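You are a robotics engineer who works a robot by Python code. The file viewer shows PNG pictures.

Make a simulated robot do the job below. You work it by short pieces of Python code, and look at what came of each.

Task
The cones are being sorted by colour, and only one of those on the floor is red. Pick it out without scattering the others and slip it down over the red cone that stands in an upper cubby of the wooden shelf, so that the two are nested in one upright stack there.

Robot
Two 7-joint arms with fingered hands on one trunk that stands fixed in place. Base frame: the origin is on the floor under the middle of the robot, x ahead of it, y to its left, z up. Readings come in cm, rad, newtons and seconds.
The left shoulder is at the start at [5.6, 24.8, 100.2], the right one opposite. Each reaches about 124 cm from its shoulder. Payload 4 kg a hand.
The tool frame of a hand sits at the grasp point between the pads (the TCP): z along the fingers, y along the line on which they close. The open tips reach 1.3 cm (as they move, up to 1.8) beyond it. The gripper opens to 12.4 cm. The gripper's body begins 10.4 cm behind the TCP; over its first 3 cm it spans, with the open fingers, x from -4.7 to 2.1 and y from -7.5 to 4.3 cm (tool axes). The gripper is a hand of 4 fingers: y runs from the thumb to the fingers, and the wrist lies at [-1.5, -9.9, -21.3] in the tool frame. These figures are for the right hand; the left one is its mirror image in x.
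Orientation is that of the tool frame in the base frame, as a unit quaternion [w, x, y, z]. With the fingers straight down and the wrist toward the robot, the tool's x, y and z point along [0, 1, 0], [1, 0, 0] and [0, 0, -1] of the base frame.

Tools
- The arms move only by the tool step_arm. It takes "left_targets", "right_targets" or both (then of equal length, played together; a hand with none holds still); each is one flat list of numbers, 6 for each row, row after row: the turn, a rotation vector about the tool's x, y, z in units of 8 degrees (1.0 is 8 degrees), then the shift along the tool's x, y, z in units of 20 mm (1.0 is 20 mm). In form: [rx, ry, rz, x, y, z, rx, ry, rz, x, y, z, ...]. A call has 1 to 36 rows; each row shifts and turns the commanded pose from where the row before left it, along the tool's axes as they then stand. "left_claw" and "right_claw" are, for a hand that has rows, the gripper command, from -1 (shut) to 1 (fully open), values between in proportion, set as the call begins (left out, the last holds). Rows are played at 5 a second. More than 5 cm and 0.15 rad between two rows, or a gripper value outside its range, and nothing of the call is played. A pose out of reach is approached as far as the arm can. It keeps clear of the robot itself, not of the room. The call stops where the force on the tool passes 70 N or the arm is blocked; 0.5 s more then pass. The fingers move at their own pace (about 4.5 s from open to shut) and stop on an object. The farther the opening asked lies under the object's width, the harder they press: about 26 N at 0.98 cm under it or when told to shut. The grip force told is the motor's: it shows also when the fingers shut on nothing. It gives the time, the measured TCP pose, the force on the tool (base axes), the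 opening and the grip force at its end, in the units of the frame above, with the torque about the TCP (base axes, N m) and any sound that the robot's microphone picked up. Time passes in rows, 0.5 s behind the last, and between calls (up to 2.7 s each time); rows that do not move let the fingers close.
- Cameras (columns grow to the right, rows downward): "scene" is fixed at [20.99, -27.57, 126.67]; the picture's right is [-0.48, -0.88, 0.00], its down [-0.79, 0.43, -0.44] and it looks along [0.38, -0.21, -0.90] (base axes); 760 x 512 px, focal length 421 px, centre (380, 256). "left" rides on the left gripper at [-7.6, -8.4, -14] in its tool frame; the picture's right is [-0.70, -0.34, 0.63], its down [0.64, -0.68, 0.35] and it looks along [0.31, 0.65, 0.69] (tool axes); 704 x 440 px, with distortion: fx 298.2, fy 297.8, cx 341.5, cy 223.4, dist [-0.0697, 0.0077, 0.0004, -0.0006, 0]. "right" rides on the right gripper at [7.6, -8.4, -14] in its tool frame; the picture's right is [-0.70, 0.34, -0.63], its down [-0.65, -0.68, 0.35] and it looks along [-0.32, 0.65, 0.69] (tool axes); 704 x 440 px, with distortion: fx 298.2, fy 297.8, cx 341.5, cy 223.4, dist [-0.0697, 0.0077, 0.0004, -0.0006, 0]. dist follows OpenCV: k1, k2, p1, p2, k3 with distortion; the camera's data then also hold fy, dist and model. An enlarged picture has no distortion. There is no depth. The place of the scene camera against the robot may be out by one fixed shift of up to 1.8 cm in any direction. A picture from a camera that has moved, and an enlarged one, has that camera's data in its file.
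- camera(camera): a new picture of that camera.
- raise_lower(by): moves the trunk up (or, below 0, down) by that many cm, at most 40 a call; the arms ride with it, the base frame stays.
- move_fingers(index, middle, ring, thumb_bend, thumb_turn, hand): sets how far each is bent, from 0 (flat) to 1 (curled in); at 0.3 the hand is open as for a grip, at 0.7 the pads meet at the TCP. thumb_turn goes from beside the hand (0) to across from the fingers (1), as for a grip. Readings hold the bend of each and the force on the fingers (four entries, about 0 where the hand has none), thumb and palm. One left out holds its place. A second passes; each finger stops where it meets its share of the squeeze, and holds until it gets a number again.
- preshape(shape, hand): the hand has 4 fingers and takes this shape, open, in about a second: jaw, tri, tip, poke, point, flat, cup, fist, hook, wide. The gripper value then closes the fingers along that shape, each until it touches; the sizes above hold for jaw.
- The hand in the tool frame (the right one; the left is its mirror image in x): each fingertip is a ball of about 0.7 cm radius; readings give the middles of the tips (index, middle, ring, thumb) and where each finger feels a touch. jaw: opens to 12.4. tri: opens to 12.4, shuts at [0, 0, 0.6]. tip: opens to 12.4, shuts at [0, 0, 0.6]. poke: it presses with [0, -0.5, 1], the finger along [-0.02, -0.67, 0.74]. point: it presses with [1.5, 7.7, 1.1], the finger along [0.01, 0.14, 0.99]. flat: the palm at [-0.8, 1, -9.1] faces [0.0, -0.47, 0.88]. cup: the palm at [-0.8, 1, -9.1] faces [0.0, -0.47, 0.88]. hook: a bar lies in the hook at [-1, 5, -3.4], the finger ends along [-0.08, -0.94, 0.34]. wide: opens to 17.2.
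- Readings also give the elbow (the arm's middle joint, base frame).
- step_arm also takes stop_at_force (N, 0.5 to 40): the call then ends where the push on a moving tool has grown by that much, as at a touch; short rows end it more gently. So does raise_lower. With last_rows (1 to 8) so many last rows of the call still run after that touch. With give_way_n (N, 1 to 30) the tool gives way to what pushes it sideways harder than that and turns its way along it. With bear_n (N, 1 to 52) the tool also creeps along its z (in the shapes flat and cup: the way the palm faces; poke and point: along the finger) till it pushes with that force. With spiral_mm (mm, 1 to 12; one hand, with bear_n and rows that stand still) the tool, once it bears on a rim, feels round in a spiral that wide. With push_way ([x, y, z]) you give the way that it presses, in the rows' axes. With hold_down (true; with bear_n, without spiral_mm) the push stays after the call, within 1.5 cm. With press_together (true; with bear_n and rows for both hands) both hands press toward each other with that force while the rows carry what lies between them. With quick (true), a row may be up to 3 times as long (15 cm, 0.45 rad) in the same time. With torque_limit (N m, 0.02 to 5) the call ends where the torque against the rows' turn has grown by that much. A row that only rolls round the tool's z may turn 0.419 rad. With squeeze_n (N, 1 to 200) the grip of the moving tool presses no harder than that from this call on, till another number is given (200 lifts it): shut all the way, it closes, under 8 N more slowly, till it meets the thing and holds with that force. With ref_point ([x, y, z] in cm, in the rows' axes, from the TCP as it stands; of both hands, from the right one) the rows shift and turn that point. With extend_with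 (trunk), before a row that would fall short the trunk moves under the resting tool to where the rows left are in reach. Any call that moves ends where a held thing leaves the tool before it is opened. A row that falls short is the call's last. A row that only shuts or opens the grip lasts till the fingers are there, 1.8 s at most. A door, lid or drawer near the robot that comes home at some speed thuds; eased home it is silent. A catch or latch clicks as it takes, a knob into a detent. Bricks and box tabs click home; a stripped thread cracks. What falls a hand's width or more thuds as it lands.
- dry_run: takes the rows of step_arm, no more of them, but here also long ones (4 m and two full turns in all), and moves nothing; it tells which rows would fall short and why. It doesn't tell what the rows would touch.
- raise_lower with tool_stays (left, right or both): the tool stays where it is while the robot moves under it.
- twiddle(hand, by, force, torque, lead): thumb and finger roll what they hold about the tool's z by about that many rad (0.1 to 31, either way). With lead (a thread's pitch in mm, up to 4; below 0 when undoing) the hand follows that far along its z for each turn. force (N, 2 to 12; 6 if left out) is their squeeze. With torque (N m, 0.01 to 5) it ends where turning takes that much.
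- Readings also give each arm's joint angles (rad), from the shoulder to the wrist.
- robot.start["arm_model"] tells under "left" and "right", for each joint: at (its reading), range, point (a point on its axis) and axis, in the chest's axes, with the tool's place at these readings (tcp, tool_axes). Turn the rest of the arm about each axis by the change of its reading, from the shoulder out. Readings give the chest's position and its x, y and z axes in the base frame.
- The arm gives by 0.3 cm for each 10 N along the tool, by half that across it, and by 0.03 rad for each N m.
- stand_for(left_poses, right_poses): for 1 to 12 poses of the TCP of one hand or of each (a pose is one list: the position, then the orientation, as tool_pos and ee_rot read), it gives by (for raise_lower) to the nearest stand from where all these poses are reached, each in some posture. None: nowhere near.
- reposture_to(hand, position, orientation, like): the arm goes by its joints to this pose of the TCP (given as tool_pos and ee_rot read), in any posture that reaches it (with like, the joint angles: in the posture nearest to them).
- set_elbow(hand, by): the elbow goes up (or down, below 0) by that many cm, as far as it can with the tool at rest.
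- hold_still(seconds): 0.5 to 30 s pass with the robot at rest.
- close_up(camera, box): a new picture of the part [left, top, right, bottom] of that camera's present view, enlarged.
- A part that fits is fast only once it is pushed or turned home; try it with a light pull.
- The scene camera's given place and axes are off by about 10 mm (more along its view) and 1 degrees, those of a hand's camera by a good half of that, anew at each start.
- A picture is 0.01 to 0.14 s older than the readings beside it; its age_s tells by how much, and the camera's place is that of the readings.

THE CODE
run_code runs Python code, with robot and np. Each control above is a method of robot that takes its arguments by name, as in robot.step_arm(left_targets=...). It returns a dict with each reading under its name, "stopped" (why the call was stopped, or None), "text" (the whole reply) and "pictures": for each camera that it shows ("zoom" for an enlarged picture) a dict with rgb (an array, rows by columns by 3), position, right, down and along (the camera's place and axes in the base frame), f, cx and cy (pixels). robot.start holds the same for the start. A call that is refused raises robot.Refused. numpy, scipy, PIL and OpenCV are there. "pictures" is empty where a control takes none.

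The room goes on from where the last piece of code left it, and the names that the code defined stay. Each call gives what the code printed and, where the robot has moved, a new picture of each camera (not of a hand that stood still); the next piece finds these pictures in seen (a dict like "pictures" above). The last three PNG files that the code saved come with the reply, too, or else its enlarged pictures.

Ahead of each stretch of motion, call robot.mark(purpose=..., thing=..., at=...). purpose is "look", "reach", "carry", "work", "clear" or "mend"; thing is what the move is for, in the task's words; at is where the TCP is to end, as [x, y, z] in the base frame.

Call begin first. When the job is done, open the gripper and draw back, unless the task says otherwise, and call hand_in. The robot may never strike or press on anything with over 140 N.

Request:
begin()

```text
The code runs in /workdir/runs/start0.
time_s: 0.0
left_tool_pos: [71.68, -14.0, 77.17]
left_ee_rot: [-0.001, 0.707, 0.708, -0.001]
left_ft_force: [0.6, -0.6, -0.8]
left_wrist_torque: [0.0, -0.01, -0.02]
left_finger_gap: 12.35
left_grip_force: 0.1
left_shape: jaw
left_bend: [0.3, 0.3, 0.3, 0.3, 0.98]
left_finger forces: [0.0, 0.0, 0.0, 0.0, 0.0, 0.0]
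left_fingertips: [[-0.78, 6.85, 0.52], [0.96, 6.96, 0.55], [2.57, 7.04, 0.1], [0.01, -6.88, 0.05]]
left_joint angles: [1.232, 0.115, -0.972, 1.829, 0.384, -1.92, 1.07]
left_elbow: [50.57, 27.49, 74.23]
right_tool_pos: [43.59, -55.95, 77.12]
right_ee_rot: [-0.002, 0.707, 0.707, 0.0]
right_ft_force: [-0.6, -0.3, -0.7]
right_wrist_torque: [0.0, -0.01, 0.01]
right_finger_gap: 12.37
right_grip_force: 0.1
right_shape: jaw
right_bend: [0.3, 0.3, 0.3, 0.3, 0.98]
right_finger forces: [0.1, 0.0, 0.0, 0.0, 0.0, 0.0]
right_fingertips: [[0.83, 6.9, 0.47], [-0.86, 6.82, 0.47], [-2.55, 7.0, 0.0], [0.02, -6.92, 0.12]]
right_joint angles: [0.48, 2.3, -0.805, 2.414, 0.899, -0.262, 1.178]
right_elbow: [-0.24, -65.11, 132.69]
trunk travel left (down, up): [-17.1, 30.7]
chest position: [2.04, -0.38, 101.01]
chest axes: [[0.974, 0.0011, -0.2267], [-0.0002, 1.0, 0.0039], [0.2267, -0.0037, 0.974]]
at 0 s; pictures: scene, right, left
```

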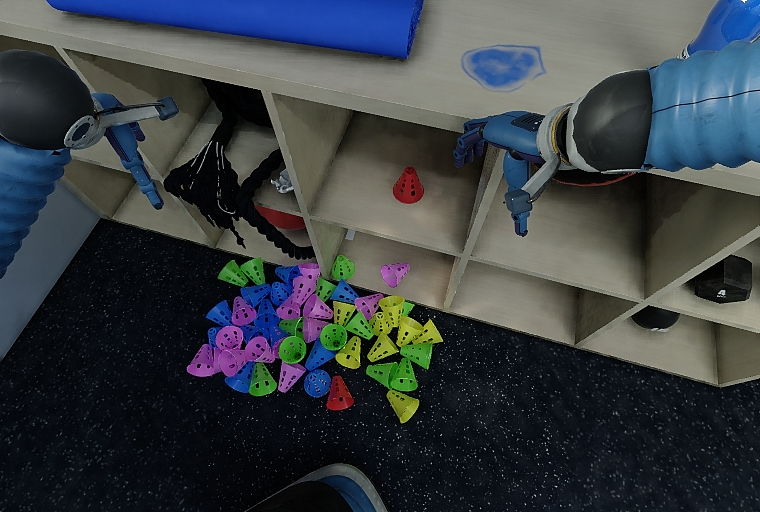

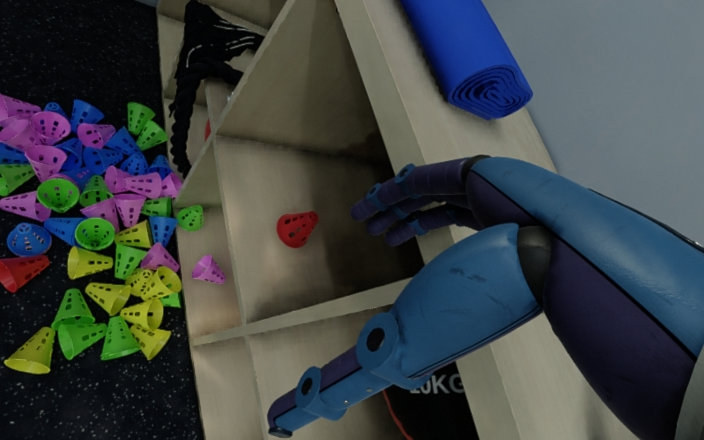

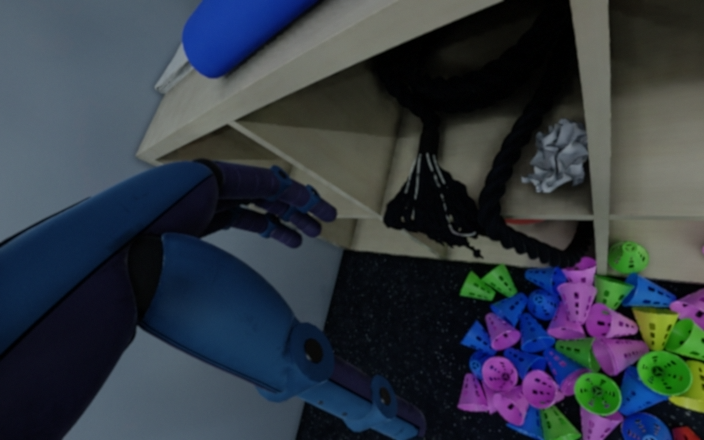

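```python
import json
s=robot.start
print(s.keys())
for k,v in s['pictures'].items():
    print(k,{a:b for a,b in v.items() if a!='rgb'})
print(json.dumps(s['arm_model'],default=str))
from PIL import Image
z1=robot.close_up(camera='scene',box=[290,340,410,430])
z2=robot.close_up(camera='scene',box=[350,145,470,225])
print(z1['text'])
print({a:b for a,b in z1['pictures']['zoom'].items() if a!='rgb'}, z1['pictures']['zoom']['rgb'].shape)
```

```text
dict_keys(['stopped', 'text', 'time_s', 'left_tool_pos', 'left_ee_rot', 'left_ft_force', 'left_wrist_torque', 'left_finger_gap', 'left_grip_force', 'left_shape', 'left_bend', 'left_finger forces', 'left_fingertips', 'left_joint angles', 'left_elbow', 'right_tool_pos', 'right_ee_rot', 'right_ft_force', 'right_wrist_torque', 'right_finger_gap', 'right_grip_force', 'right_shape', 'right_bend', 'right_finger forces', 'right_fingertips', 'right_joint angles', 'right_elbow', 'trunk travel left (down, up)', 'chest position', 'chest axes', 'pictures', 'arm_model'])
scene {'position': array([ 20.99, -27.57, 126.67]), 'right': array([-0.4786, -0.878 ,  0.    ]), 'down': array([-0.7891,  0.4302, -0.4384]), 'along': array([ 0.3849, -0.2098, -0.8988]), 'f': 421.2, 'cx': 380.0, 'cy': 256.0, 'age_s': 0.014}
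right {'position': array([ 35.25, -48.21,  91.12]), 'right': array([ 0.3382, -0.6962,  0.6333]), 'down': array([-0.6825, -0.6447, -0.3442]), 'along': array([ 0.6479, -0.3158, -0.6931]), 'f': 298.2, 'cx': 341.5, 'cy': 223.4, 'fy': 297.8, 'dist': array([-0.0697,  0.0077,  0.0004, -0.0006,  0.    ]), 'model': 'radial', 'age_s': 0.045}
left {'position': array([ 63.28, -21.53,  91.01]), 'right': array([-0.3373, -0.6952, -0.6348]), 'down': array([-0.6823,  0.6451, -0.344 ]), 'along': array([ 0.6486,  0.3171, -0.6919]), 'f': 298.2, 'cx': 341.5, 'cy': 223.4, 'fy': 297.8, 'dist': array([-0.0697,  0.0077,  0.0004, -0.0006,  0.    ]), 'model': 'radial', 'age_s': 0.029}
{"left": {"at": [1.23238, 0.11519, -0.97232, 1.82893, 0.38362, -1.91951, 1.07006], "range": [[-1.15192, 2.96706], [-0.40143, 2.56563], [-2.56563, 2.56563], [0.03491, 2.51327], [-2.86234, 2.86234], [-2.00713, 2.00713], [-3.00197, 3.00197]], "point": [[3.55, 16.66, 0.06], [3.56, 25.19, 0.03], [18.2, 26.96, -5.06], [53.37, 28.07, -15.09], [57.32, 15.1, -7.01], [58.15, -11.69, 11.62], [62.38, -11.71, 8.11]], "axis": [[-0.0009, -1.0, 0.0038], [0.328, 0.0033, 0.9447], [-0.9385, -0.113, 0.3263], [-0.2103, -0.5625, -0.7996], [-0.0252, 0.8207, -0.5707], [-0.5608, -0.4842, -0.6716], [-0.7692, 0.0046, 0.639]], "slides": [false, false, false, false, false, false, false], "tcp": [72.69, -13.31, -6.85], "tool_axes": [[0.0005, 1.0, -0.0065], [0.9733, 0.001, 0.2297], [0.2297, -0.0064, -0.9732]]}, "right": {"at": [0.48031, 2.30052, -0.80495, 2.41449, 0.8985, -0.26197, 1.1781], "range": [[-1.15192, 2.96706], [-0.40143, 2.56563], [-2.56563, 2.56563], [0.03491, 2.51327], [-2.86234, 2.86234], [-2.00713, 2.00713], [-3.00197, 3.00197]], "point": [[3.53, -15.89, 0.19], [3.52, -24.42, 0.22], [-1.34, -36.01, 9.46], [-9.51, -64.81, 30.49], [4.48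, -64.32, 23.18], [30.79, -56.66, 5.45], [35.02, -56.69, 1.93]], "axis": [[-0.0009, -1.0, 0.0038], [-0.8849, -0.001, -0.4658], [-0.3112, -0.7429, 0.5927], [0.3976, 0.4647, 0.7912], [0.8062, 0.2347, -0.5431], [0.5904, -0.3785, 0.7129], [0.7688, -0.0052, -0.6395]], "slides": [false, false, false, false, false, false, false], "tcp": [45.32, -55.3, -13.04], "tool_axes": [[0.0012, 1.0, -0.0067], [0.9734, 0.0004, 0.2291], [0.2291, -0.0068, -0.9734]]}}
5.69 times; it has an f, cx and cy of its own
{'position': array([ 20.99, -27.57, 126.67]), 'right': array([-0.4786, -0.878 ,  0.    ]), 'down': array([-0.7891,  0.4302, -0.4384]), 'along': array([ 0.3849, -0.2098, -0.8988]), 'f': 2396.1, 'cx': 550.7, 'cy': -477.9, 'age_s': 0.014} (512, 760, 3)
at 0 s; pictures: 002_zoom.png, 003_zoom.png
```

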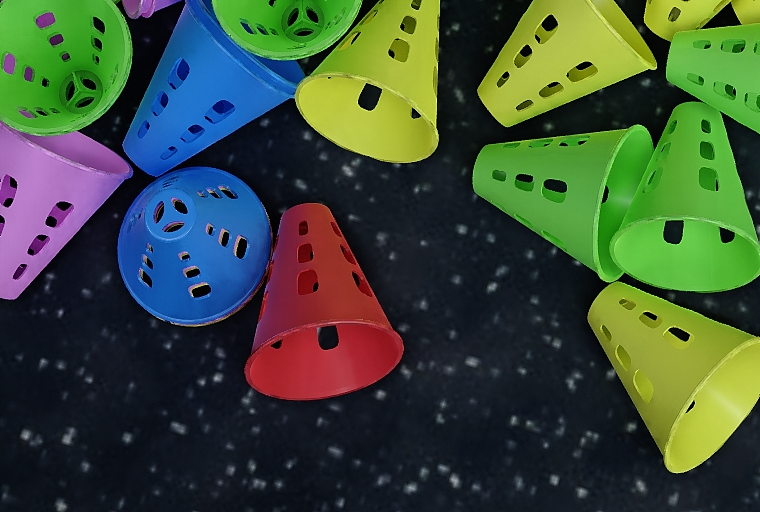

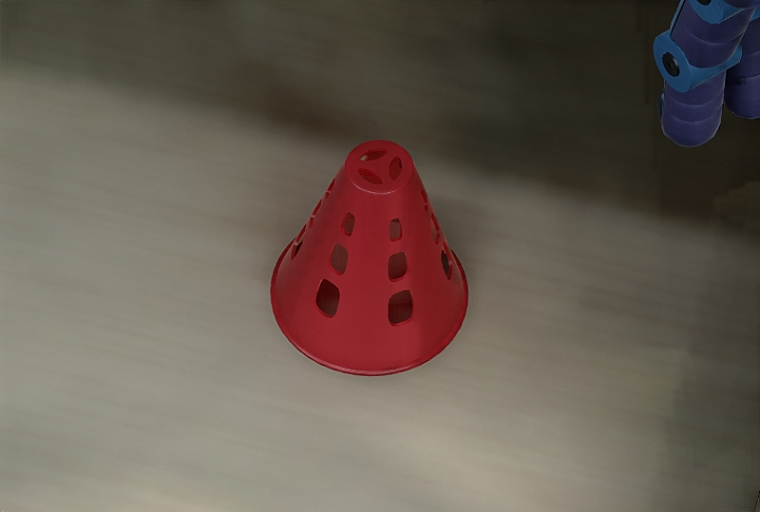

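```python
z3=robot.close_up(camera='right',box=[0,200,130,320])
z4=robot.close_up(camera='right',box=[250,190,350,270])
z5=robot.close_up(camera='scene',box=[240,70,540,330])
for z in (z3,z4,z5): print({a:b for a,b in z['pictures']['zoom'].items() if a!='rgb'}, z['pictures']['zoom']['rgb'].shape)
```

```text
{'position': array([ 35.25, -48.21,  91.12]), 'right': array([ 0.3382, -0.6962,  0.6333]), 'down': array([-0.6825, -0.6447, -0.3442]), 'along': array([ 0.6479, -0.3158, -0.6931]), 'f': 991.8, 'cx': 1343.7, 'cy': 86.3, 'age_s': 0.045} (442, 704, 3)
{'position': array([ 35.25, -48.21,  91.12]), 'right': array([ 0.3382, -0.6962,  0.6333]), 'down': array([-0.6825, -0.6447, -0.3442]), 'along': array([ 0.6479, -0.3158, -0.6931]), 'f': 1631.5, 'cx': 580.9, 'cy': 184.5, 'age_s': 0.045} (442, 704, 3)
{'position': array([ 20.99, -27.57, 126.67]), 'right': array([-0.4786, -0.878 ,  0.    ]), 'down': array([-0.7891,  0.4302, -0.4384]), 'along': array([ 0.3849, -0.2098, -0.8988]), 'f': 829.4, 'cx': 360.3, 'cy': 366.3, 'age_s': 0.014} (512, 760, 3)
at 0 s; pictures: 004_zoom.png, 005_zoom.png, 006_zoom.png
```

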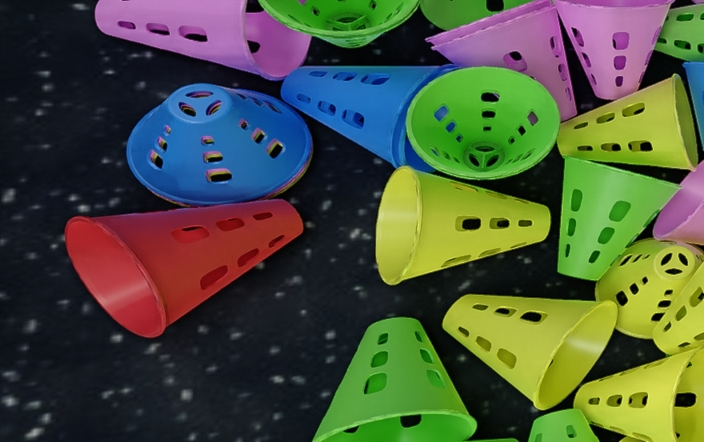

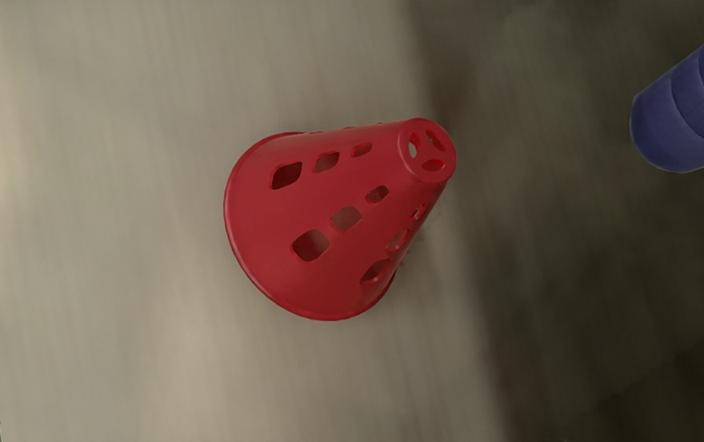

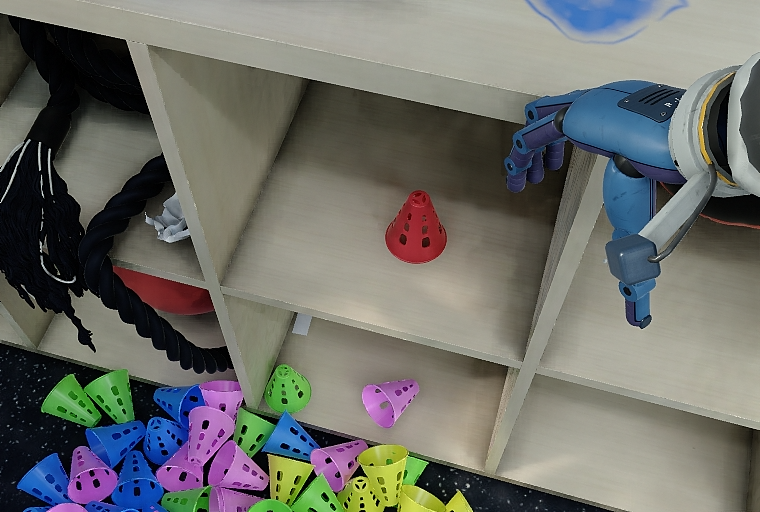

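```python
import cv2
from scipy.spatial.transform import Rotation as Rot
np.set_printoptions(precision=2,suppress=True,linewidth=160)
def ray(c,u,v):
    if 'dist' in c and c.get('dist') is not None:
        K=np.array([[c['f'],0,c['cx']],[0,c.get('fy',c['f']),c['cy']],[0,0,1]])
        p=cv2.undistortPoints(np.array([[[u,v]]],float),K,np.array(c['dist'],float))[0,0]
    else: p=[(u-c['cx'])/c['f'],(v-c['cy'])/c['f']]
    d=np.array(c['along'])+p[0]*np.array(c['right'])+p[1]*np.array(c['down'])
    return np.array(c['position'],float),d/np.linalg.norm(d)
def proj(c,P):
    P=np.atleast_2d(P)-np.array(c['position'])
    X=np.stack([P@c['right'],P@c['down'],P@c['along']],1)
    if 'dist' in c and c.get('dist') is not None:
        K=np.array([[c['f'],0,c['cx']],[0,c.get('fy',c['f']),c['cy']],[0,0,1]])
        return cv2.projectPoints(X,np.zeros(3),np.zeros(3),K,np.array(c['dist'],float))[0][:,0]
    return np.stack([c['cx']+c['f']*X[:,0]/X[:,2],c['cy']+c['f']*X[:,1]/X[:,2]],1)
def tri(*rs):
    A=np.zeros((3,3));b=np.zeros(3)
    for o,d in rs:
        M=np.eye(3)-np.outer(d,d);A+=M;b+=M@o
    p=np.linalg.solve(A,b)
    return p,[round(float(np.linalg.norm(np.cross(p-o,d))),2) for o,d in rs]
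def onz(c,u,v,z):
    o,d=ray(c,u,v);return o+d*(z-o[2])/d[2]
Z=lambda z:z['pictures']['zoom']
S,Rc,Lc=[s['pictures'][k] for k in('scene','right','left')]
print('shelf cone top',tri(ray(Z(z2),379,166),ray(Z(z4),427,150)))
print('blue top',tri(ray(Z(z1),170,213),ray(Z(z3),199,103)))
print('red mouth ctr',tri(ray(Z(z1),324,360),ray(Z(z3),116,277)))
print('red tip',tri(ray(Z(z1),306,209),ray(Z(z3),293,217)))
print('hole big',tri(ray(Z(z1),308,281),ray(Z(z3),190,234)))
Image.fromarray(Rc['rgb']).resize((1408,880),Image.LANCZOS).save('r0.png')
Image.fromarray(S['rgb']).resize((1520,1024),Image.LANCZOS).save('s0.png')
Image.fromarray(Lc['rgb']).resize((1408,880),Image.LANCZOS).save('l0.png')
```

```text
shelf cone top (array([ 67.49, -60.28,  52.95]), [0.04, 0.04])
blue top (array([ 48.45, -21.27,   9.7 ]), [0.82, 0.82])
red mouth ctr (array([ 39.96, -24.5 ,   3.25]), [0.92, 0.92])
red tip (array([ 47.19, -26.98,   1.3 ]), [0.81, 0.81])
hole big (array([ 43.23, -25.54,   5.71]), [0.87, 0.87])
at 0 s; pictures: r0.png, s0.png, l0.png
```

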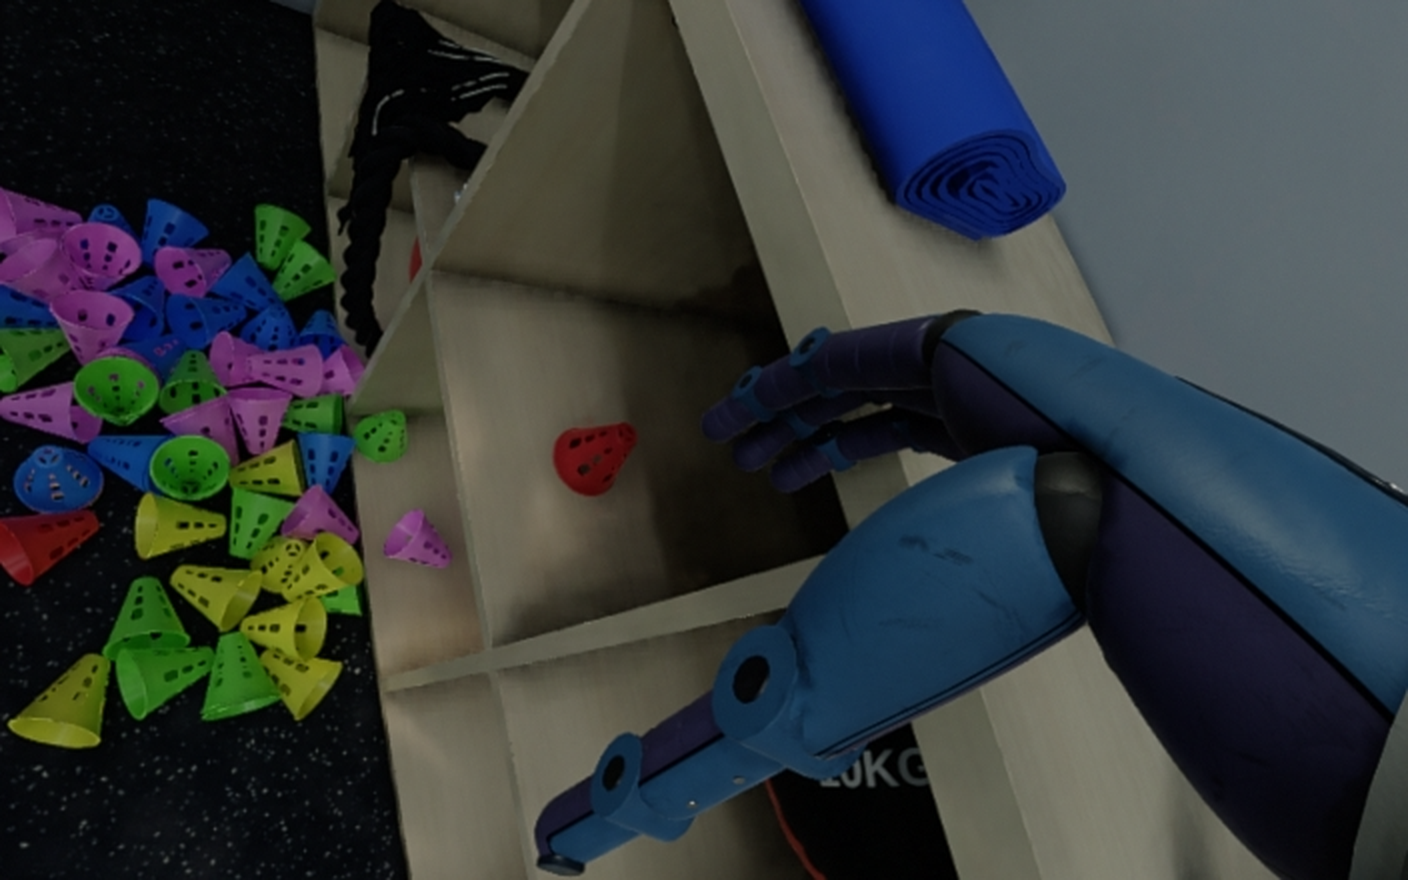

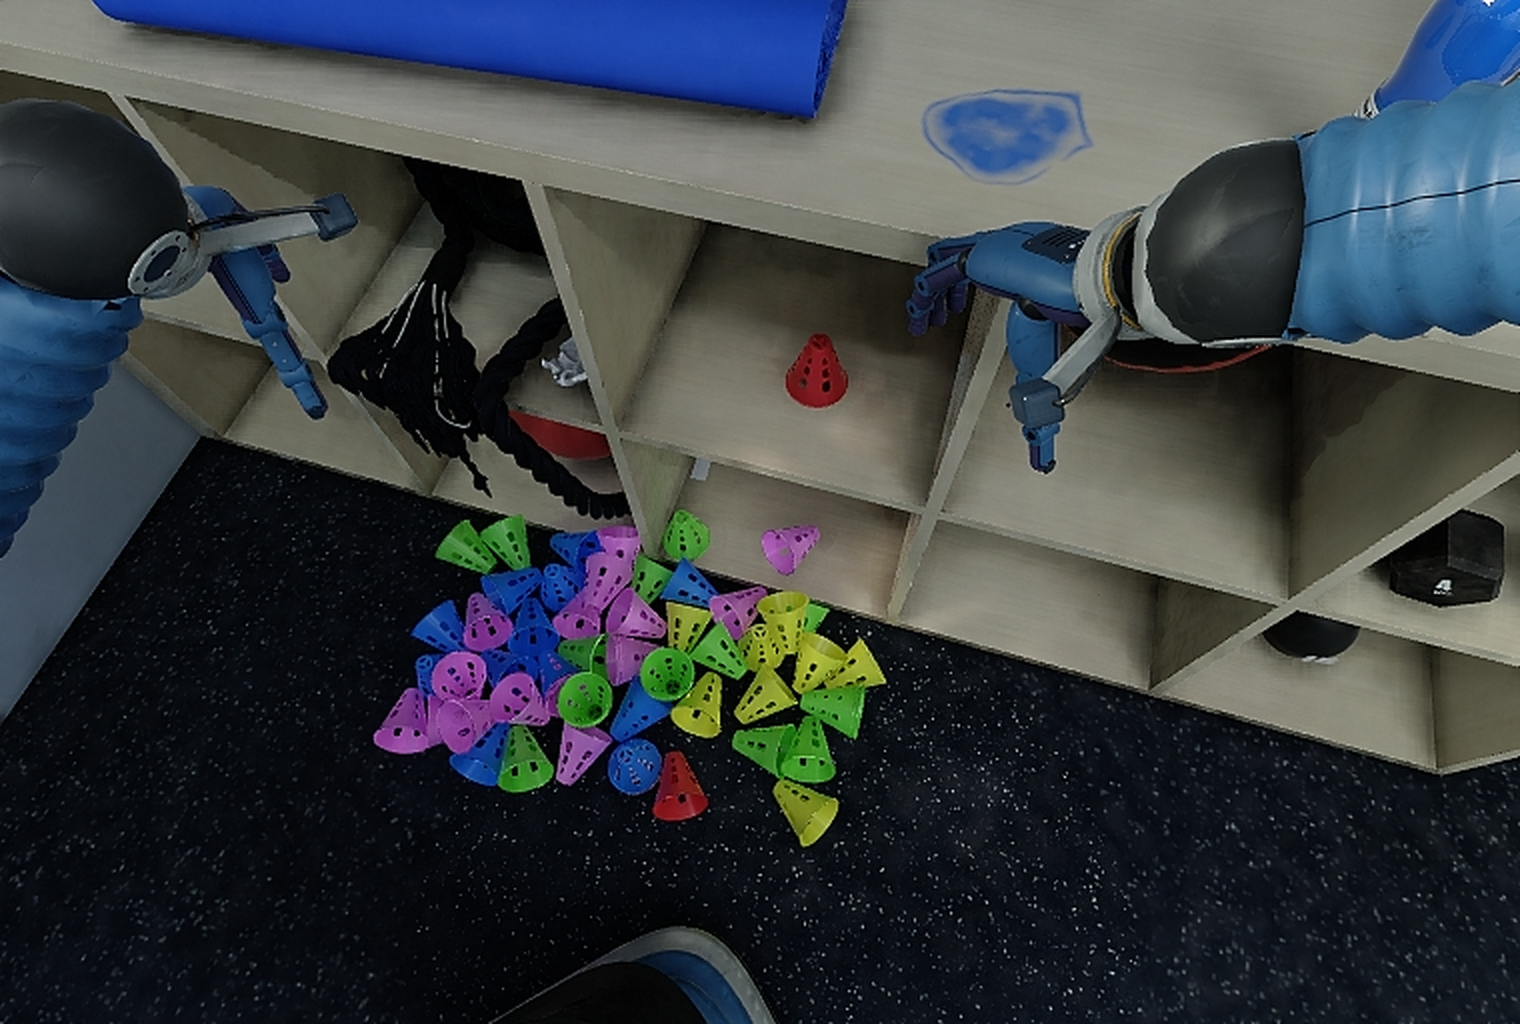

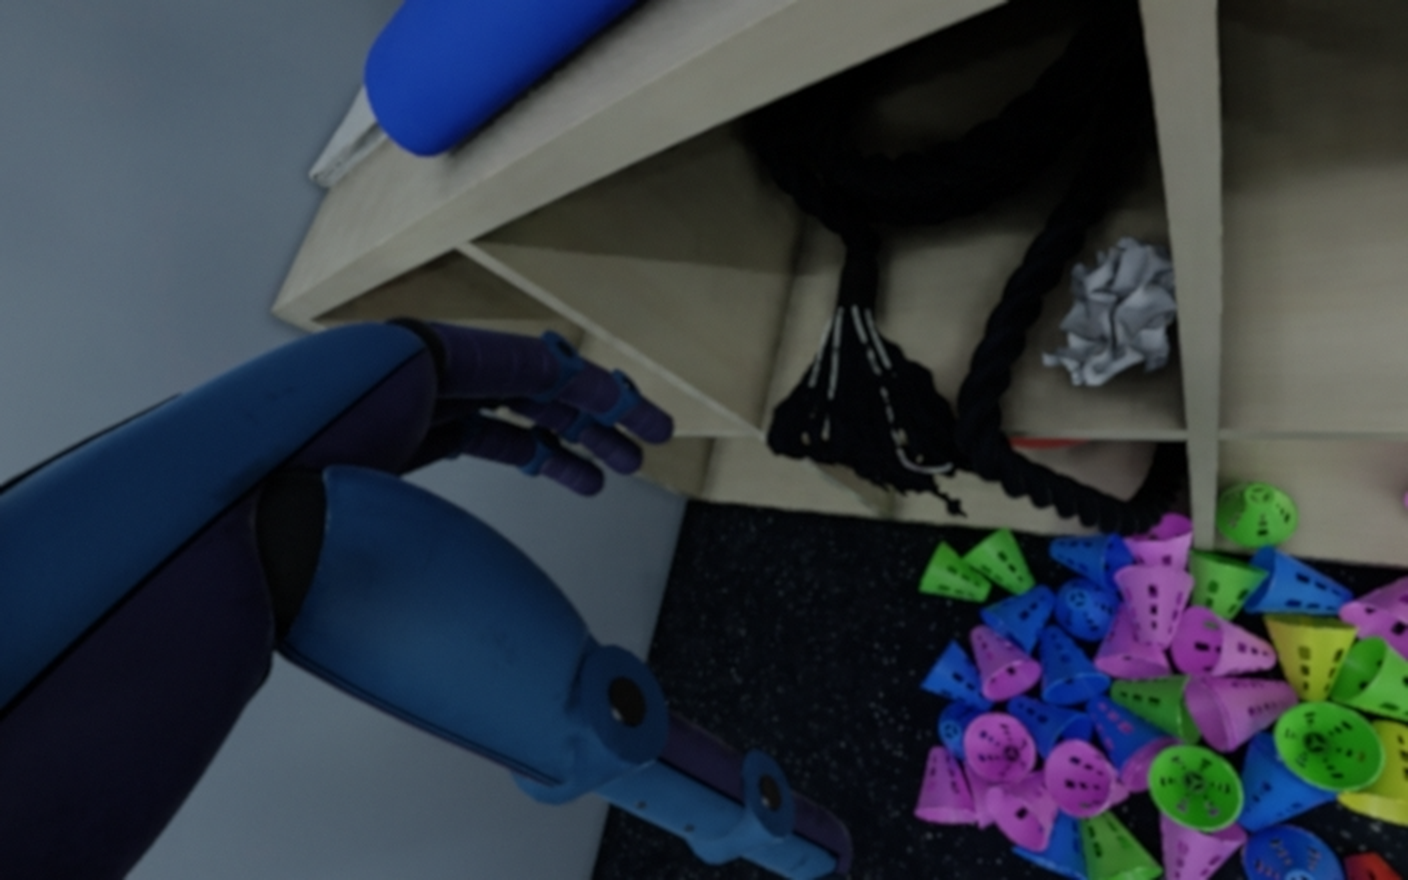

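```python
h=lambda c,u,v: ray(c,(u+.5)/2-.5,(v+.5)/2-.5)
print('L div mid',tri(h(S,620,432),h(Rc,432,267),h(Lc,1218,430)), tri(h(Rc,432,267),h(Lc,1218,430)))
print('R div mid',tri(h(S,922,508),h(Rc,492,648)))
print('R div bot',tri(h(S,889,614),h(Rc,386,680)))
print('green up tip1',tri(ray(Z(z1),303,20),ray(Z(z3),483,157),h(Lc,1316,741)),tri(ray(Z(z3),483,157),h(Lc,1316,741)))
print('green in shelf top',tri(ray(Z(z5),283,371),h(Rc,397,418),h(Lc,1260,497)),tri(h(Rc,397,418),h(Lc,1260,497)))
z6=robot.close_up(camera='scene',box=[260,290,440,430])
z7=robot.close_up(camera='left',box=[560,330,704,440])
z8=robot.close_up(camera='scene',box=[430,100,580,250])
for z in (z6,z7,z8): print({a:b for a,b in z['pictures']['zoom'].items() if a!='rgb'}, z['pictures']['zoom']['rgb'].shape)
```

```text
L div mid (array([ 77.43, -37.33,  38.81]), [1.35, 0.97, 0.95]) (array([ 77.82, -36.78,  39.13]), [0.65, 0.65])
R div mid (array([ 49.04, -62.79,  43.5 ]), [0.46, 0.46])
R div bot (array([ 49.72, -64.99,   3.7 ]), [0.77, 0.77])
green up tip1 (array([ 56.66, -30.64,  -1.28]), [1.03, 0.86, 0.72]) (array([ 56.95, -30.28,  -0.41]), [0.57, 0.57])
green in shelf top (array([ 77.9 , -43.39,   7.68]), [1.07, 1.03, 0.94]) (array([ 78.06, -42.92,   8.37]), [0.81, 0.81])
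{'position': array([ 20.99, -27.57, 126.67]), 'right': array([-0.48, -0.88,  0.  ]), 'down': array([-0.79,  0.43, -0.44]), 'along': array([ 0.38, -0.21, -0.9 ]), 'f': 1540.3, 'cx': 489.7, 'cy': -124.3, 'age_s': 0.014} (512, 760, 3)
{'position': array([ 63.28, -21.53,  91.01]), 'right': array([-0.34, -0.7 , -0.63]), 'down': array([-0.68,  0.65, -0.34]), 'along': array([ 0.65,  0.32, -0.69]), 'f': 957.3, 'cx': -650.1, 'cy': -359.5, 'age_s': 0.029} (442, 704, 3)
{'position': array([ 20.99, -27.57, 126.67]), 'right': array([-0.48, -0.88,  0.  ]), 'down': array([-0.79,  0.43, -0.44]), 'along': array([ 0.38, -0.21, -0.9 ]), 'f': 1437.7, 'cx': -46.7, 'cy': 532.5, 'age_s': 0.014} (512, 760, 3)
at 0 s; pictures: 007_zoom.png, 008_zoom.png, 009_zoom.png
```

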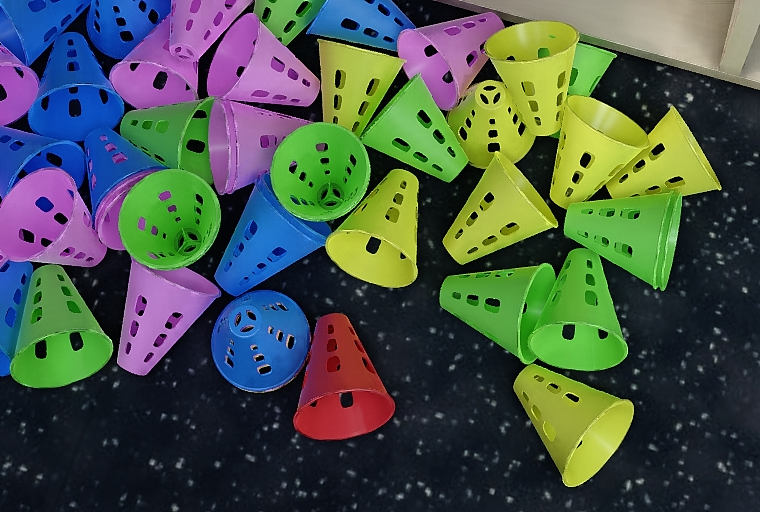

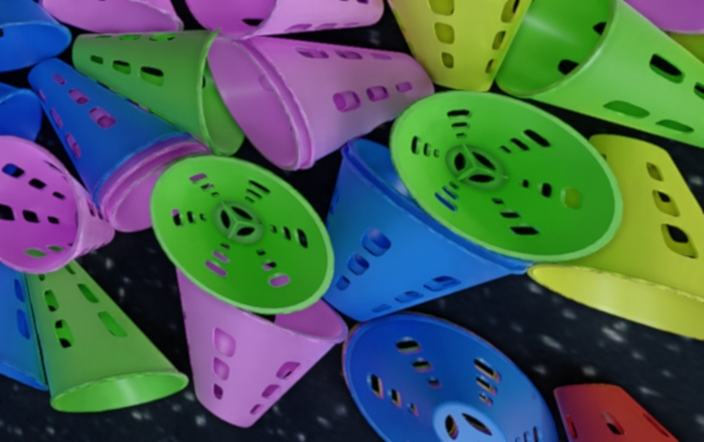

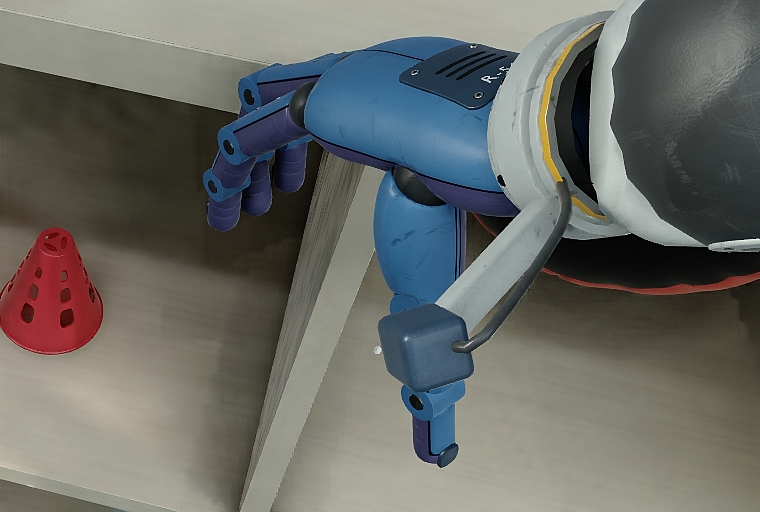

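```python
from scipy.optimize import least_squares
def q2R(q): return Rot.from_quat([q[1],q[2],q[3],q[0]]).as_matrix()
def R2q(R):
    q=Rot.from_matrix(R).as_quat(); return [float(q[3]),float(q[0]),float(q[1]),float(q[2])]
def corr(c,x):
    M=np.stack([c['right'],c['down'],c['along']],1)
    M2=M@Rot.from_rotvec(np.radians(x[3:6])).as_matrix()
    d=dict(c); d['position']=np.array(c['position'])+M@x[:3]; d['right'],d['down'],d['along']=M2.T
    return d
H=lambda u,v:((u+.5)/2-.5,(v+.5)/2-.5)
def tips(r,hand='right'):
    return np.array(r[hand+'_tool_pos'])+np.array(r[hand+'_fingertips'])@q2R(r[hand+'_ee_rot']).T
tr,tl=tips(s),tips(s,'left')
print(proj(Z(z8),tr)); print(proj(Rc,tr)*2); print(proj(Lc,tl)*2); print(proj(S,tl)*2)
pts={
 'ctop':[('s',Z(z2),(379,166)),('r',Z(z4),(427,150))],
 'btop':[('s',Z(z1),(170,213)),('r',Z(z3),(199,103)),('l',Z(z7),(468,431))],
 'rm':[('s',Z(z1),(324,360)),('r',Z(z3),(116,277))],
 'rh':[('s',Z(z1),(308,281)),('r',Z(z3),(190,234))],
 'rh3':[('s',Z(z1),(303,228)),('r',Z(z3),(262,216)),('l',Z(z7),(612,423))],
 'g1':[('s',Z(z1),(303,20)),('r',Z(z3),(483,157)),('l',Z(z7),(472,165))],
 'g2':[('s',Z(z1),(82,90)),('r',Z(z3),(346,22)),('l',Z(z7),(238,220))],
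 'yh':[('s',Z(z1),(399,50)),('r',Z(z3),(470,224)),('l',Z(z7),(678,240))],
 'bh':[('s',Z(z1),(179,72)),('r',Z(z3),(379,77)),('l',Z(z7),(376,241))],
}
for k,v in pts.items(): print(k,tri(*[ray(c,*uv) for _,c,uv in v]))
z9=robot.close_up(camera='right',box=[170,90,330,370])
z10=robot.close_up(camera='scene',box=[60,80,200,220])
z11=robot.close_up(camera='right',box=[280,0,470,260])
```

```text
[[186.4  227.11]
 [220.23 213.47]
 [252.39 188.77]
 [395.08 461.23]]
[[704.28 420.93]
 [734.08 451.7 ]
 [773.11 472.56]
 [547.71 835.71]]
[[663.61 417.07]
 [631.84 445.8 ]
 [595.17 467.4 ]
 [818.86 828.71]]
[[253.06 277.19]
 [229.98 285.  ]
 [204.76 288.21]
 [286.77 410.99]]
ctop (array([ 67.49, -60.28,  52.95]), [0.04, 0.04])
btop (array([ 48.63, -20.56,   8.25]), [1.04, 0.87, 0.88])
rm (array([ 39.96, -24.5 ,   3.25]), [0.92, 0.92])
rh (array([ 43.23, -25.54,   5.71]), [0.87, 0.87])
rh3 (array([ 46.15, -25.86,   2.1 ]), [1.03, 0.92, 0.82])
g1 (array([ 56.64, -30.57,  -1.32]), [1.07, 0.89, 0.86])
g2 (array([ 58.7 , -18.61,   0.13]), [1.25, 1.0, 0.91])
yh (array([ 51.49, -34.19,   3.61]), [0.98, 0.94, 0.81])
bh (array([ 55.84, -23.71,   4.25]), [1.09, 1.02, 0.94])
at 0 s; pictures: 010_zoom.png, 011_zoom.png, 012_zoom.png
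```

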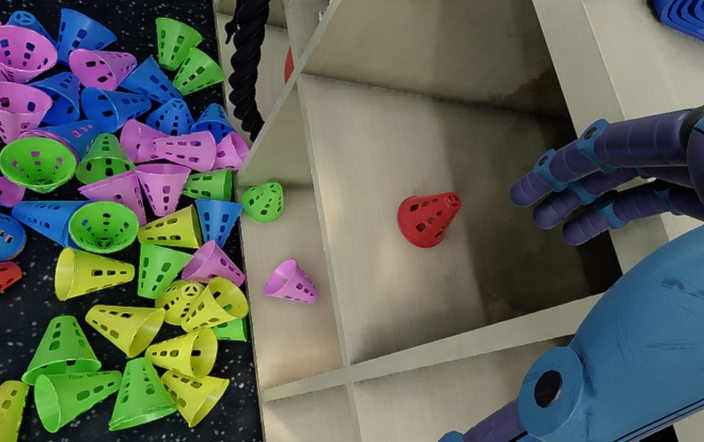

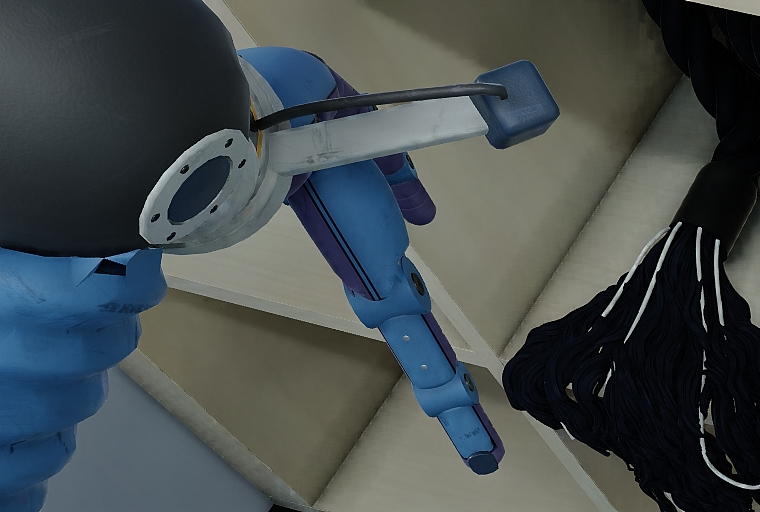

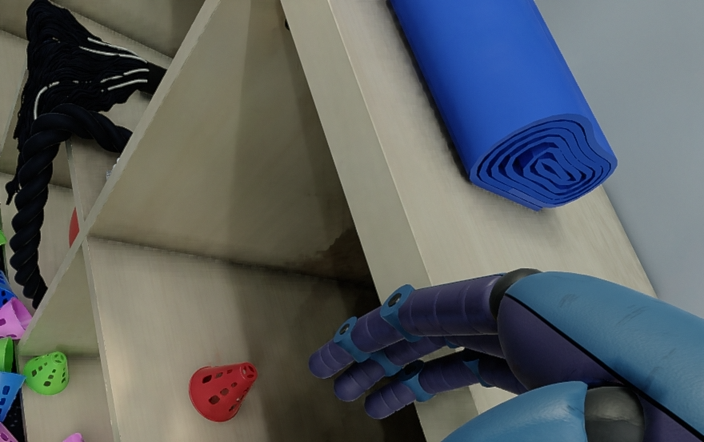

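```python
known=[('s',Z(z8),uv,P) for uv,P in zip([(223,215),(256,200),(289,177),(432,448)],tr)]
known+=[('s',Z(z10),(486,455),tl[3]),('s',Z(z10),(420,209),tl[2])]
known+=[('r',Z(z11),uv,P) for uv,P in zip([(322,365),(347,388),(378,406)],tr)]
known+=[('l',Lc,H(*uv),P) for uv,P in zip([(655,425),(624,455),(586,477)],tl)]
# shelf params: psi, d (front plane), uL, uR, zmid, zund, ztop, zbot
def shP(p,u,dep,z):
    n=np.array([np.cos(np.radians(p[0])),np.sin(np.radians(p[0])),0]); l=np.array([-n[1],n[0],0])
    return n*(p[1]+dep)+l*u+np.array([0,0,z])
def sh_lines(p):
    return {'mid':(shP(p,0,0,p[4]),shP(p,10,0,p[4])),'und':(shP(p,0,0,p[5]),shP(p,10,0,p[5])),'top':(shP(p,0,0,p[6]),shP(p,10,0,p[6])),
     'floor':(shP(p,0,0,0),shP(p,10,0,0)),
     'vL':(shP(p,p[2],0,0),shP(p,p[2],0,10)),'vR':(shP(p,p[3],0,0),shP(p,p[3],0,10)),'dL':(shP(p,p[2],0,p[4]),shP(p,p[2],10,p[4]))}
lobs=[('s',Z(z5),(221,286),'mid'),('s',Z(z5),(522,363),'mid'),('s',S,H(1277,598),'mid'),
 ('s',Z(z5),(221,286),'vL'),('s',Z(z5),(146,45),'vL'),('s',Z(z5),(146,45),'und'),('s',Z(z5),(522,123),'und'),('s',S,H(107,92),'und'),('s',S,H(1519,390),'und'),
 ('s',Z(z8),(0,9),'top'),('s',Z(z8),(265,63),'top'),('s',Z(z5),(522,363),'vR'),('s',Z(z8),(366,165),'vR'),('s',Z(z5),(486,469),'vR'),('s',Z(z5),(308,80),'dL'),
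 ('s',S,H(1440,774),'floor'),('s',Z(z6),(700,74),'floor'),
 ('r',Z(z9),(300,73),'mid'),('r',Z(z9),(349,364),'mid'),('r',Z(z9),(300,73),'vL'),('r',Z(z11),(221,0),'vL'),('r',Z(z9),(349,364),'vR'),('r',Z(z9),(600,294),'vR'),
 ('r',Z(z11),(281,0),'und'),('r',Z(z11),(380,300),'und'),('r',Z(z11),(327,0),'top'),('r',Z(z11),(431,285),'top'),('r',Z(z9),(500,109),'dL'),
 ('l',Lc,H(1218,430),'mid'),('l',Lc,H(1407,432),'mid'),('l',Lc,H(1218,430),'vL'),('l',Lc,H(1217,5),'vL'),('l',Lc,H(1005,0),'und'),('l',Lc,H(470,241),'und'),('l',Lc,H(800,0),'top')]
names=list(pts)
def unpack(x): return {'s':x[:6],'r':x[6:12],'l':x[12:18]},x[18:25],x[25:].reshape(-1,3)
def res(x):
    C,p,P=unpack(x); r=[]
    r+=list(C['s']/[1.3,1.3,1.6,.7,.7,.7]); r+=list(C['r']/[.35,.35,.5,.4,.4,.4]); r+=list(C['l']/[.35,.35,.5,.4,.4,.4])
    def ang(k,c,uv,X,sg):
        o,d=ray(corr(c,C[k]),*uv); v=X-o; return list((v/np.linalg.norm(v)-d)/sg)
    for n,X in zip(names,P):
        for k,c,uv in pts[n]: r+=ang(k,c,uv,X,.0015)
    for k,c,uv,X in known: r+=ang(k,c,uv,X,.003 if k=='s' else .007)
    L=sh_lines(p)
    for k,c,uv,n in lobs:
        o,d=ray(corr(c,C[k]),*uv); a,b=L[n]; nn=np.cross(a-o,b-o); r.append(nn@d/np.linalg.norm(nn)/.0025)
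    r.append((P[names.index('g1')][2]-.4)/.4); r.append((P[names.index('rm')][2]-3.6)/.2)
    return np.array(r)
x0=np.r_[np.zeros(18),[-48,80,32,-6,42,80,84],np.ravel([tri(*[ray(c,*uv) for _,c,uv in pts[n]])[0] for n in names])]
sol=least_squares(res,x0,loss='soft_l1')
C,SP,P=unpack(sol.x); print(C,SP,dict(zip(names,P)),sep='\n'); print(sol.cost, res(sol.x)[-len(lobs)-2:])
cov=np.linalg.inv(sol.jac.T@sol.jac); print(np.sqrt(np.diag(cov))[18:34])
```

```text
{'s': array([-1.05,  1.27, -0.33,  0.68, -0.57,  0.08]), 'r': array([-0.31,  0.02, -0.28,  0.49, -0.62,  0.06]), 'l': array([ 0.35, -0.23,  0.03,  0.19, -0.19,  0.46])}
[-44.83  80.2   28.73  -9.07  39.54  77.11  80.21]
{'ctop': array([ 71.84, -60.94,  47.42]), 'btop': array([ 48.83, -19.49,   9.24]), 'rm': array([ 40.25, -22.89,   3.59]), 'rh': array([ 43.56, -23.85,   5.61]), 'rh3': array([ 46.4 , -24.73,   3.39]), 'g1': array([ 56.73, -29.34,   0.38]), 'g2': array([ 58.83, -17.52,   1.5 ]), 'yh': array([ 51.66, -32.97,   5.16]), 'bh': array([ 55.97, -22.6 ,   5.59])}
26.571398017208903 [ 0.32 -0.31 -0.39  0.39 -0.77 -0.47  0.21  0.21  0.58  0.14  0.32  0.05  0.26  1.16 -0.79 -0.16 -0.34  0.3  -0.4  -0.   -0.05 -0.54 -0.03  0.31 -0.16 -0.01
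  0.14  0.49  0.8  -0.04 -0.24  0.24  0.13 -0.63 -0.27 -0.04 -0.04]
[0.23 0.28 0.33 0.32 0.43 0.23 0.21 0.77 0.38 0.96 0.29 0.24 0.54 0.31 0.27 0.2 ]
at 0 s; pictures: none, as the robot has not moved
```

```python
def redmask(rgb):
    f=rgb.astype(float); m=((f[...,0]>1.6*f[...,1])&(f[...,0]>1.12*f[...,2])&(f[...,0]>45)).astype(np.uint8)
    m=cv2.morphologyEx(m,cv2.MORPH_OPEN,np.ones((3,3),np.uint8))
    n,lab,st,_=cv2.connectedComponentsWithStats(m); return (lab==1+np.argmax(st[1:,4])).astype(np.uint8)
def hullpts(m):
    c=max(cv2.findContours(m,cv2.RETR_EXTERNAL,cv2.CHAIN_APPROX_NONE)[0],key=len); return cv2.convexHull(c)[:,0].astype(float)
TH=np.linspace(0,2*np.pi,120,endpoint=False)
def circ(c,a,r):
    a=a/np.linalg.norm(a); e=np.cross(a,[.3,.9,.1]); e/=np.linalg.norm(e); f=np.cross(a,e)
    return c+r*(np.outer(np.cos(TH),e)+np.outer(np.sin(TH),f))
def conepts(m,a,g): return np.vstack([circ(m,a,g[0]),circ(m+a*g[2],a,g[1])])
DIRS=np.stack([np.cos(TH[::2]),np.sin(TH[::2])],1)
def supp(c,hp,m,a,g): return ((proj(c,conepts(m,a,g))@DIRS.T).max(0)-(hp@DIRS.T).max(0)-.5)
def lying(x,y,az,g):
    al=np.arctan((g[0]-g[1])/g[2]); az=np.radians(az)
    return np.array([x,y,g[0]*np.cos(al)]),np.array([np.cos(az)*np.cos(al),np.sin(az)*np.cos(al),-np.sin(al)])
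UP=np.array([0,0,1.])
cs=[corr(Z(z1),C['s']),corr(Z(z3),C['r']),corr(Z(z2),C['s']),corr(Z(z4),C['r'])]
hs=[hullpts(redmask(c['rgb'])) for c in cs]
def r2(x):
    g=x[:3]; m,a=lying(*x[3:6],g)
    return np.r_[supp(cs[0],hs[0],m,a,g)/18,supp(cs[1],hs[1],m,a,g)/18,supp(cs[2],hs[2],x[6:9],UP,g)/25,supp(cs[3],hs[3],x[6:9],UP,g)/25]
so=least_squares(r2,[3.8,1.2,8,40,-23,-19,71.8,-61,39.5]); print(so.x,np.std(so.fun))
G=so.x[:3]; M0,A0=lying(*so.x[3:6],G); T0=so.x[6:9]; print(M0,A0,np.degrees(np.arcsin(A0[2])))
def draw(c,sets,name=None):
    im=c['rgb'].copy()
    for P_,col in sets:
        for u,v in proj(c,P_):
            if abs(u)<5000 and abs(v)<5000: cv2.circle(im,(int(round(u)),int(round(v))),1,col,-1)
    if name: Image.fromarray(im).save(name)
    return im
B0=np.array([48.83,-19.49,9.24-G[2]])
draw(cs[0],[(conepts(M0,A0,G),(255,255,255)),(conepts(B0,UP,G),(255,255,0))],'a.png')
draw(cs[1],[(conepts(M0,A0,G),(255,255,255)),(conepts(B0,UP,G),(255,255,0))],'b.png')
draw(cs[3],[(conepts(T0,UP,G),(255,255,255))],'c.png');
```

```text
[  3.94   1.25   8.01  40.17 -22.88 -16.97  71.83 -60.96  39.5 ] 0.024465958411998265
[ 40.17 -22.88   3.73] [ 0.91 -0.28 -0.32] -18.55532915070438
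at 0 s; pictures: a.png, b.png, c.png
```

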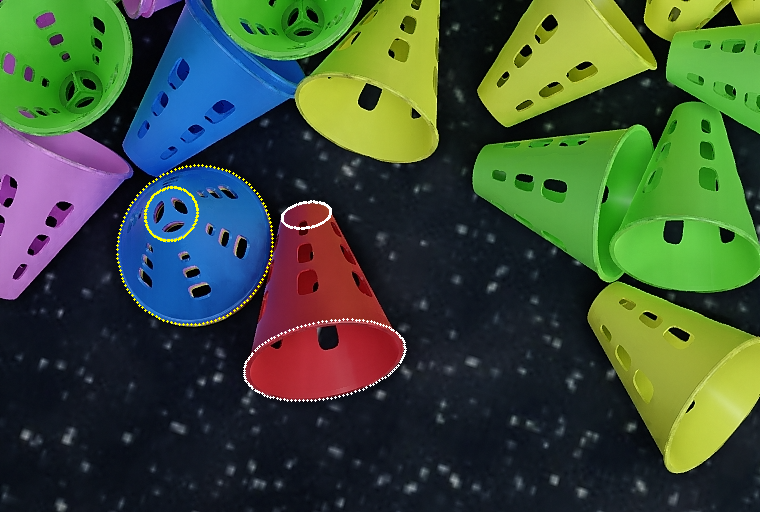

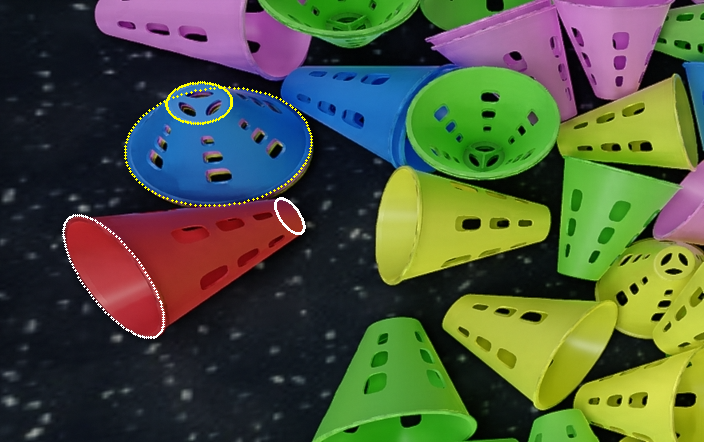

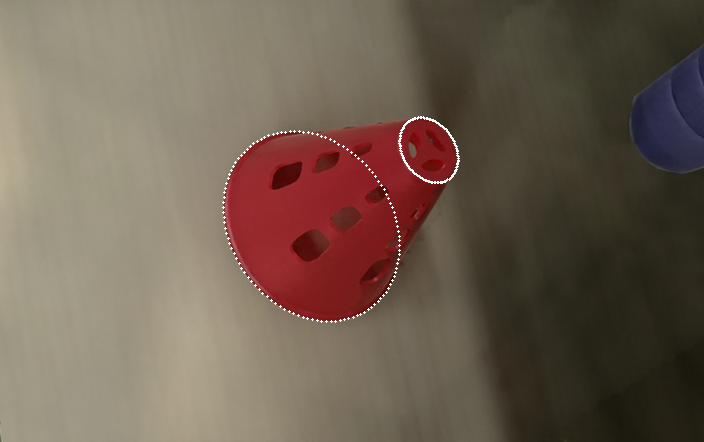

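```python
cS=lambda c:corr(c,C['s']); cR=lambda c:corr(c,C['r']); cL=lambda c:corr(c,C['l'])
def totool(P,r,hand='right'): return (np.array(P)-np.array(r[hand+'_tool_pos']))@q2R(r[hand+'_ee_rot'])
for n,a,b in [('IP',(414,404),(613,777)),('iDIP',(212,185),(745,384)),('iPIP',(228,148),(806,345)),('iMCP',(305,108),(965,350)),('tbase',(418,180),(1075,510))]:
    p,e=tri(ray(cS(Z(z8)),*a),h(cR(Rc),*b)); print(n,totool(p,s),e)
for n,a,b in [('L IP',(469,386),(768,794)),('L MCP',(419,283),(626,702))]:
    p,e=tri(ray(cS(Z(z10)),*a),h(cL(Lc),*b)); print(n,totool(p,s,'left'),e)
print('g1 mouth',tri(ray(cS(Z(z6)),321,171),ray(cR(Z(z3)),483,123),ray(cL(Z(z7)),506,176)))
print('g2 mouth',tri(ray(cS(Z(z6)),170,219),ray(cR(Z(z9)),39,164),ray(cL(Z(z7)),242,234)))
print('cam in scene',proj(cS(Z(z8)),Rc['position']),proj(cS(Z(z10)),Lc['position']))
print('wrist',proj(cS(S),np.array(s['right_tool_pos'])+q2R(s['right_ee_rot'])@[-1.5,-9.9,-21.3])*2, proj(cS(S),np.array(s['left_tool_pos'])+q2R(s['left_ee_rot'])@[1.5,-9.9,-21.3])*2)
for uv in [(680,927),(720,945),(770,1020),(500,1020)]:
    print([onz(cS(S),*H(*uv),z) for z in (0,10,25)])
z12=robot.close_up(camera='scene',box=[230,400,410,512])
```

```text
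IP [ 1.32 -6.05 -2.77] [0.02, 0.02]
iDIP [ 1.57  7.26 -1.56] [0.05, 0.05]
iPIP [ 2.    6.36 -4.94] [0.04, 0.04]
iMCP [ 1.24  3.5  -9.54] [0.14, 0.14]
tbase [  1.37  -2.28 -11.53] [0.0, 0.0]
L IP [-0.89 -6.06 -2.3 ] [0.02, 0.02]
L MCP [-1.45 -4.56 -6.23] [0.05, 0.05]
g1 mouth (array([ 56.47, -29.38,   8.68]), [0.08, 0.07, 0.01])
g2 mouth (array([ 58.73, -17.57,   8.25]), [0.16, 0.15, 0.11])
cam in scene [[389.48 349.87]] [[519.83 134.33]]
wrist [[1253.71  250.17]] [[ 77.34 203.35]]
[array([ 27.03, -15.93,   0.  ]), array([ 26.5 , -16.73,  10.  ]), array([ 25.71, -17.93,  25.  ])]
[array([ 22.55, -19.69,   0.  ]), array([ 22.37, -20.19,  10.  ]), array([ 22.11, -20.94,  25.  ])]
[array([ 11.83, -21.43,   0.  ]), array([ 12.5, -21.8,  10. ]), array([ 13.51, -22.34,  25.  ])]
[array([28.41,  9.27,  0.  ]), array([27.77,  6.48, 10.  ]), array([26.82,  2.29, 25.  ])]
at 0 s; pictures: 013_zoom.png
```

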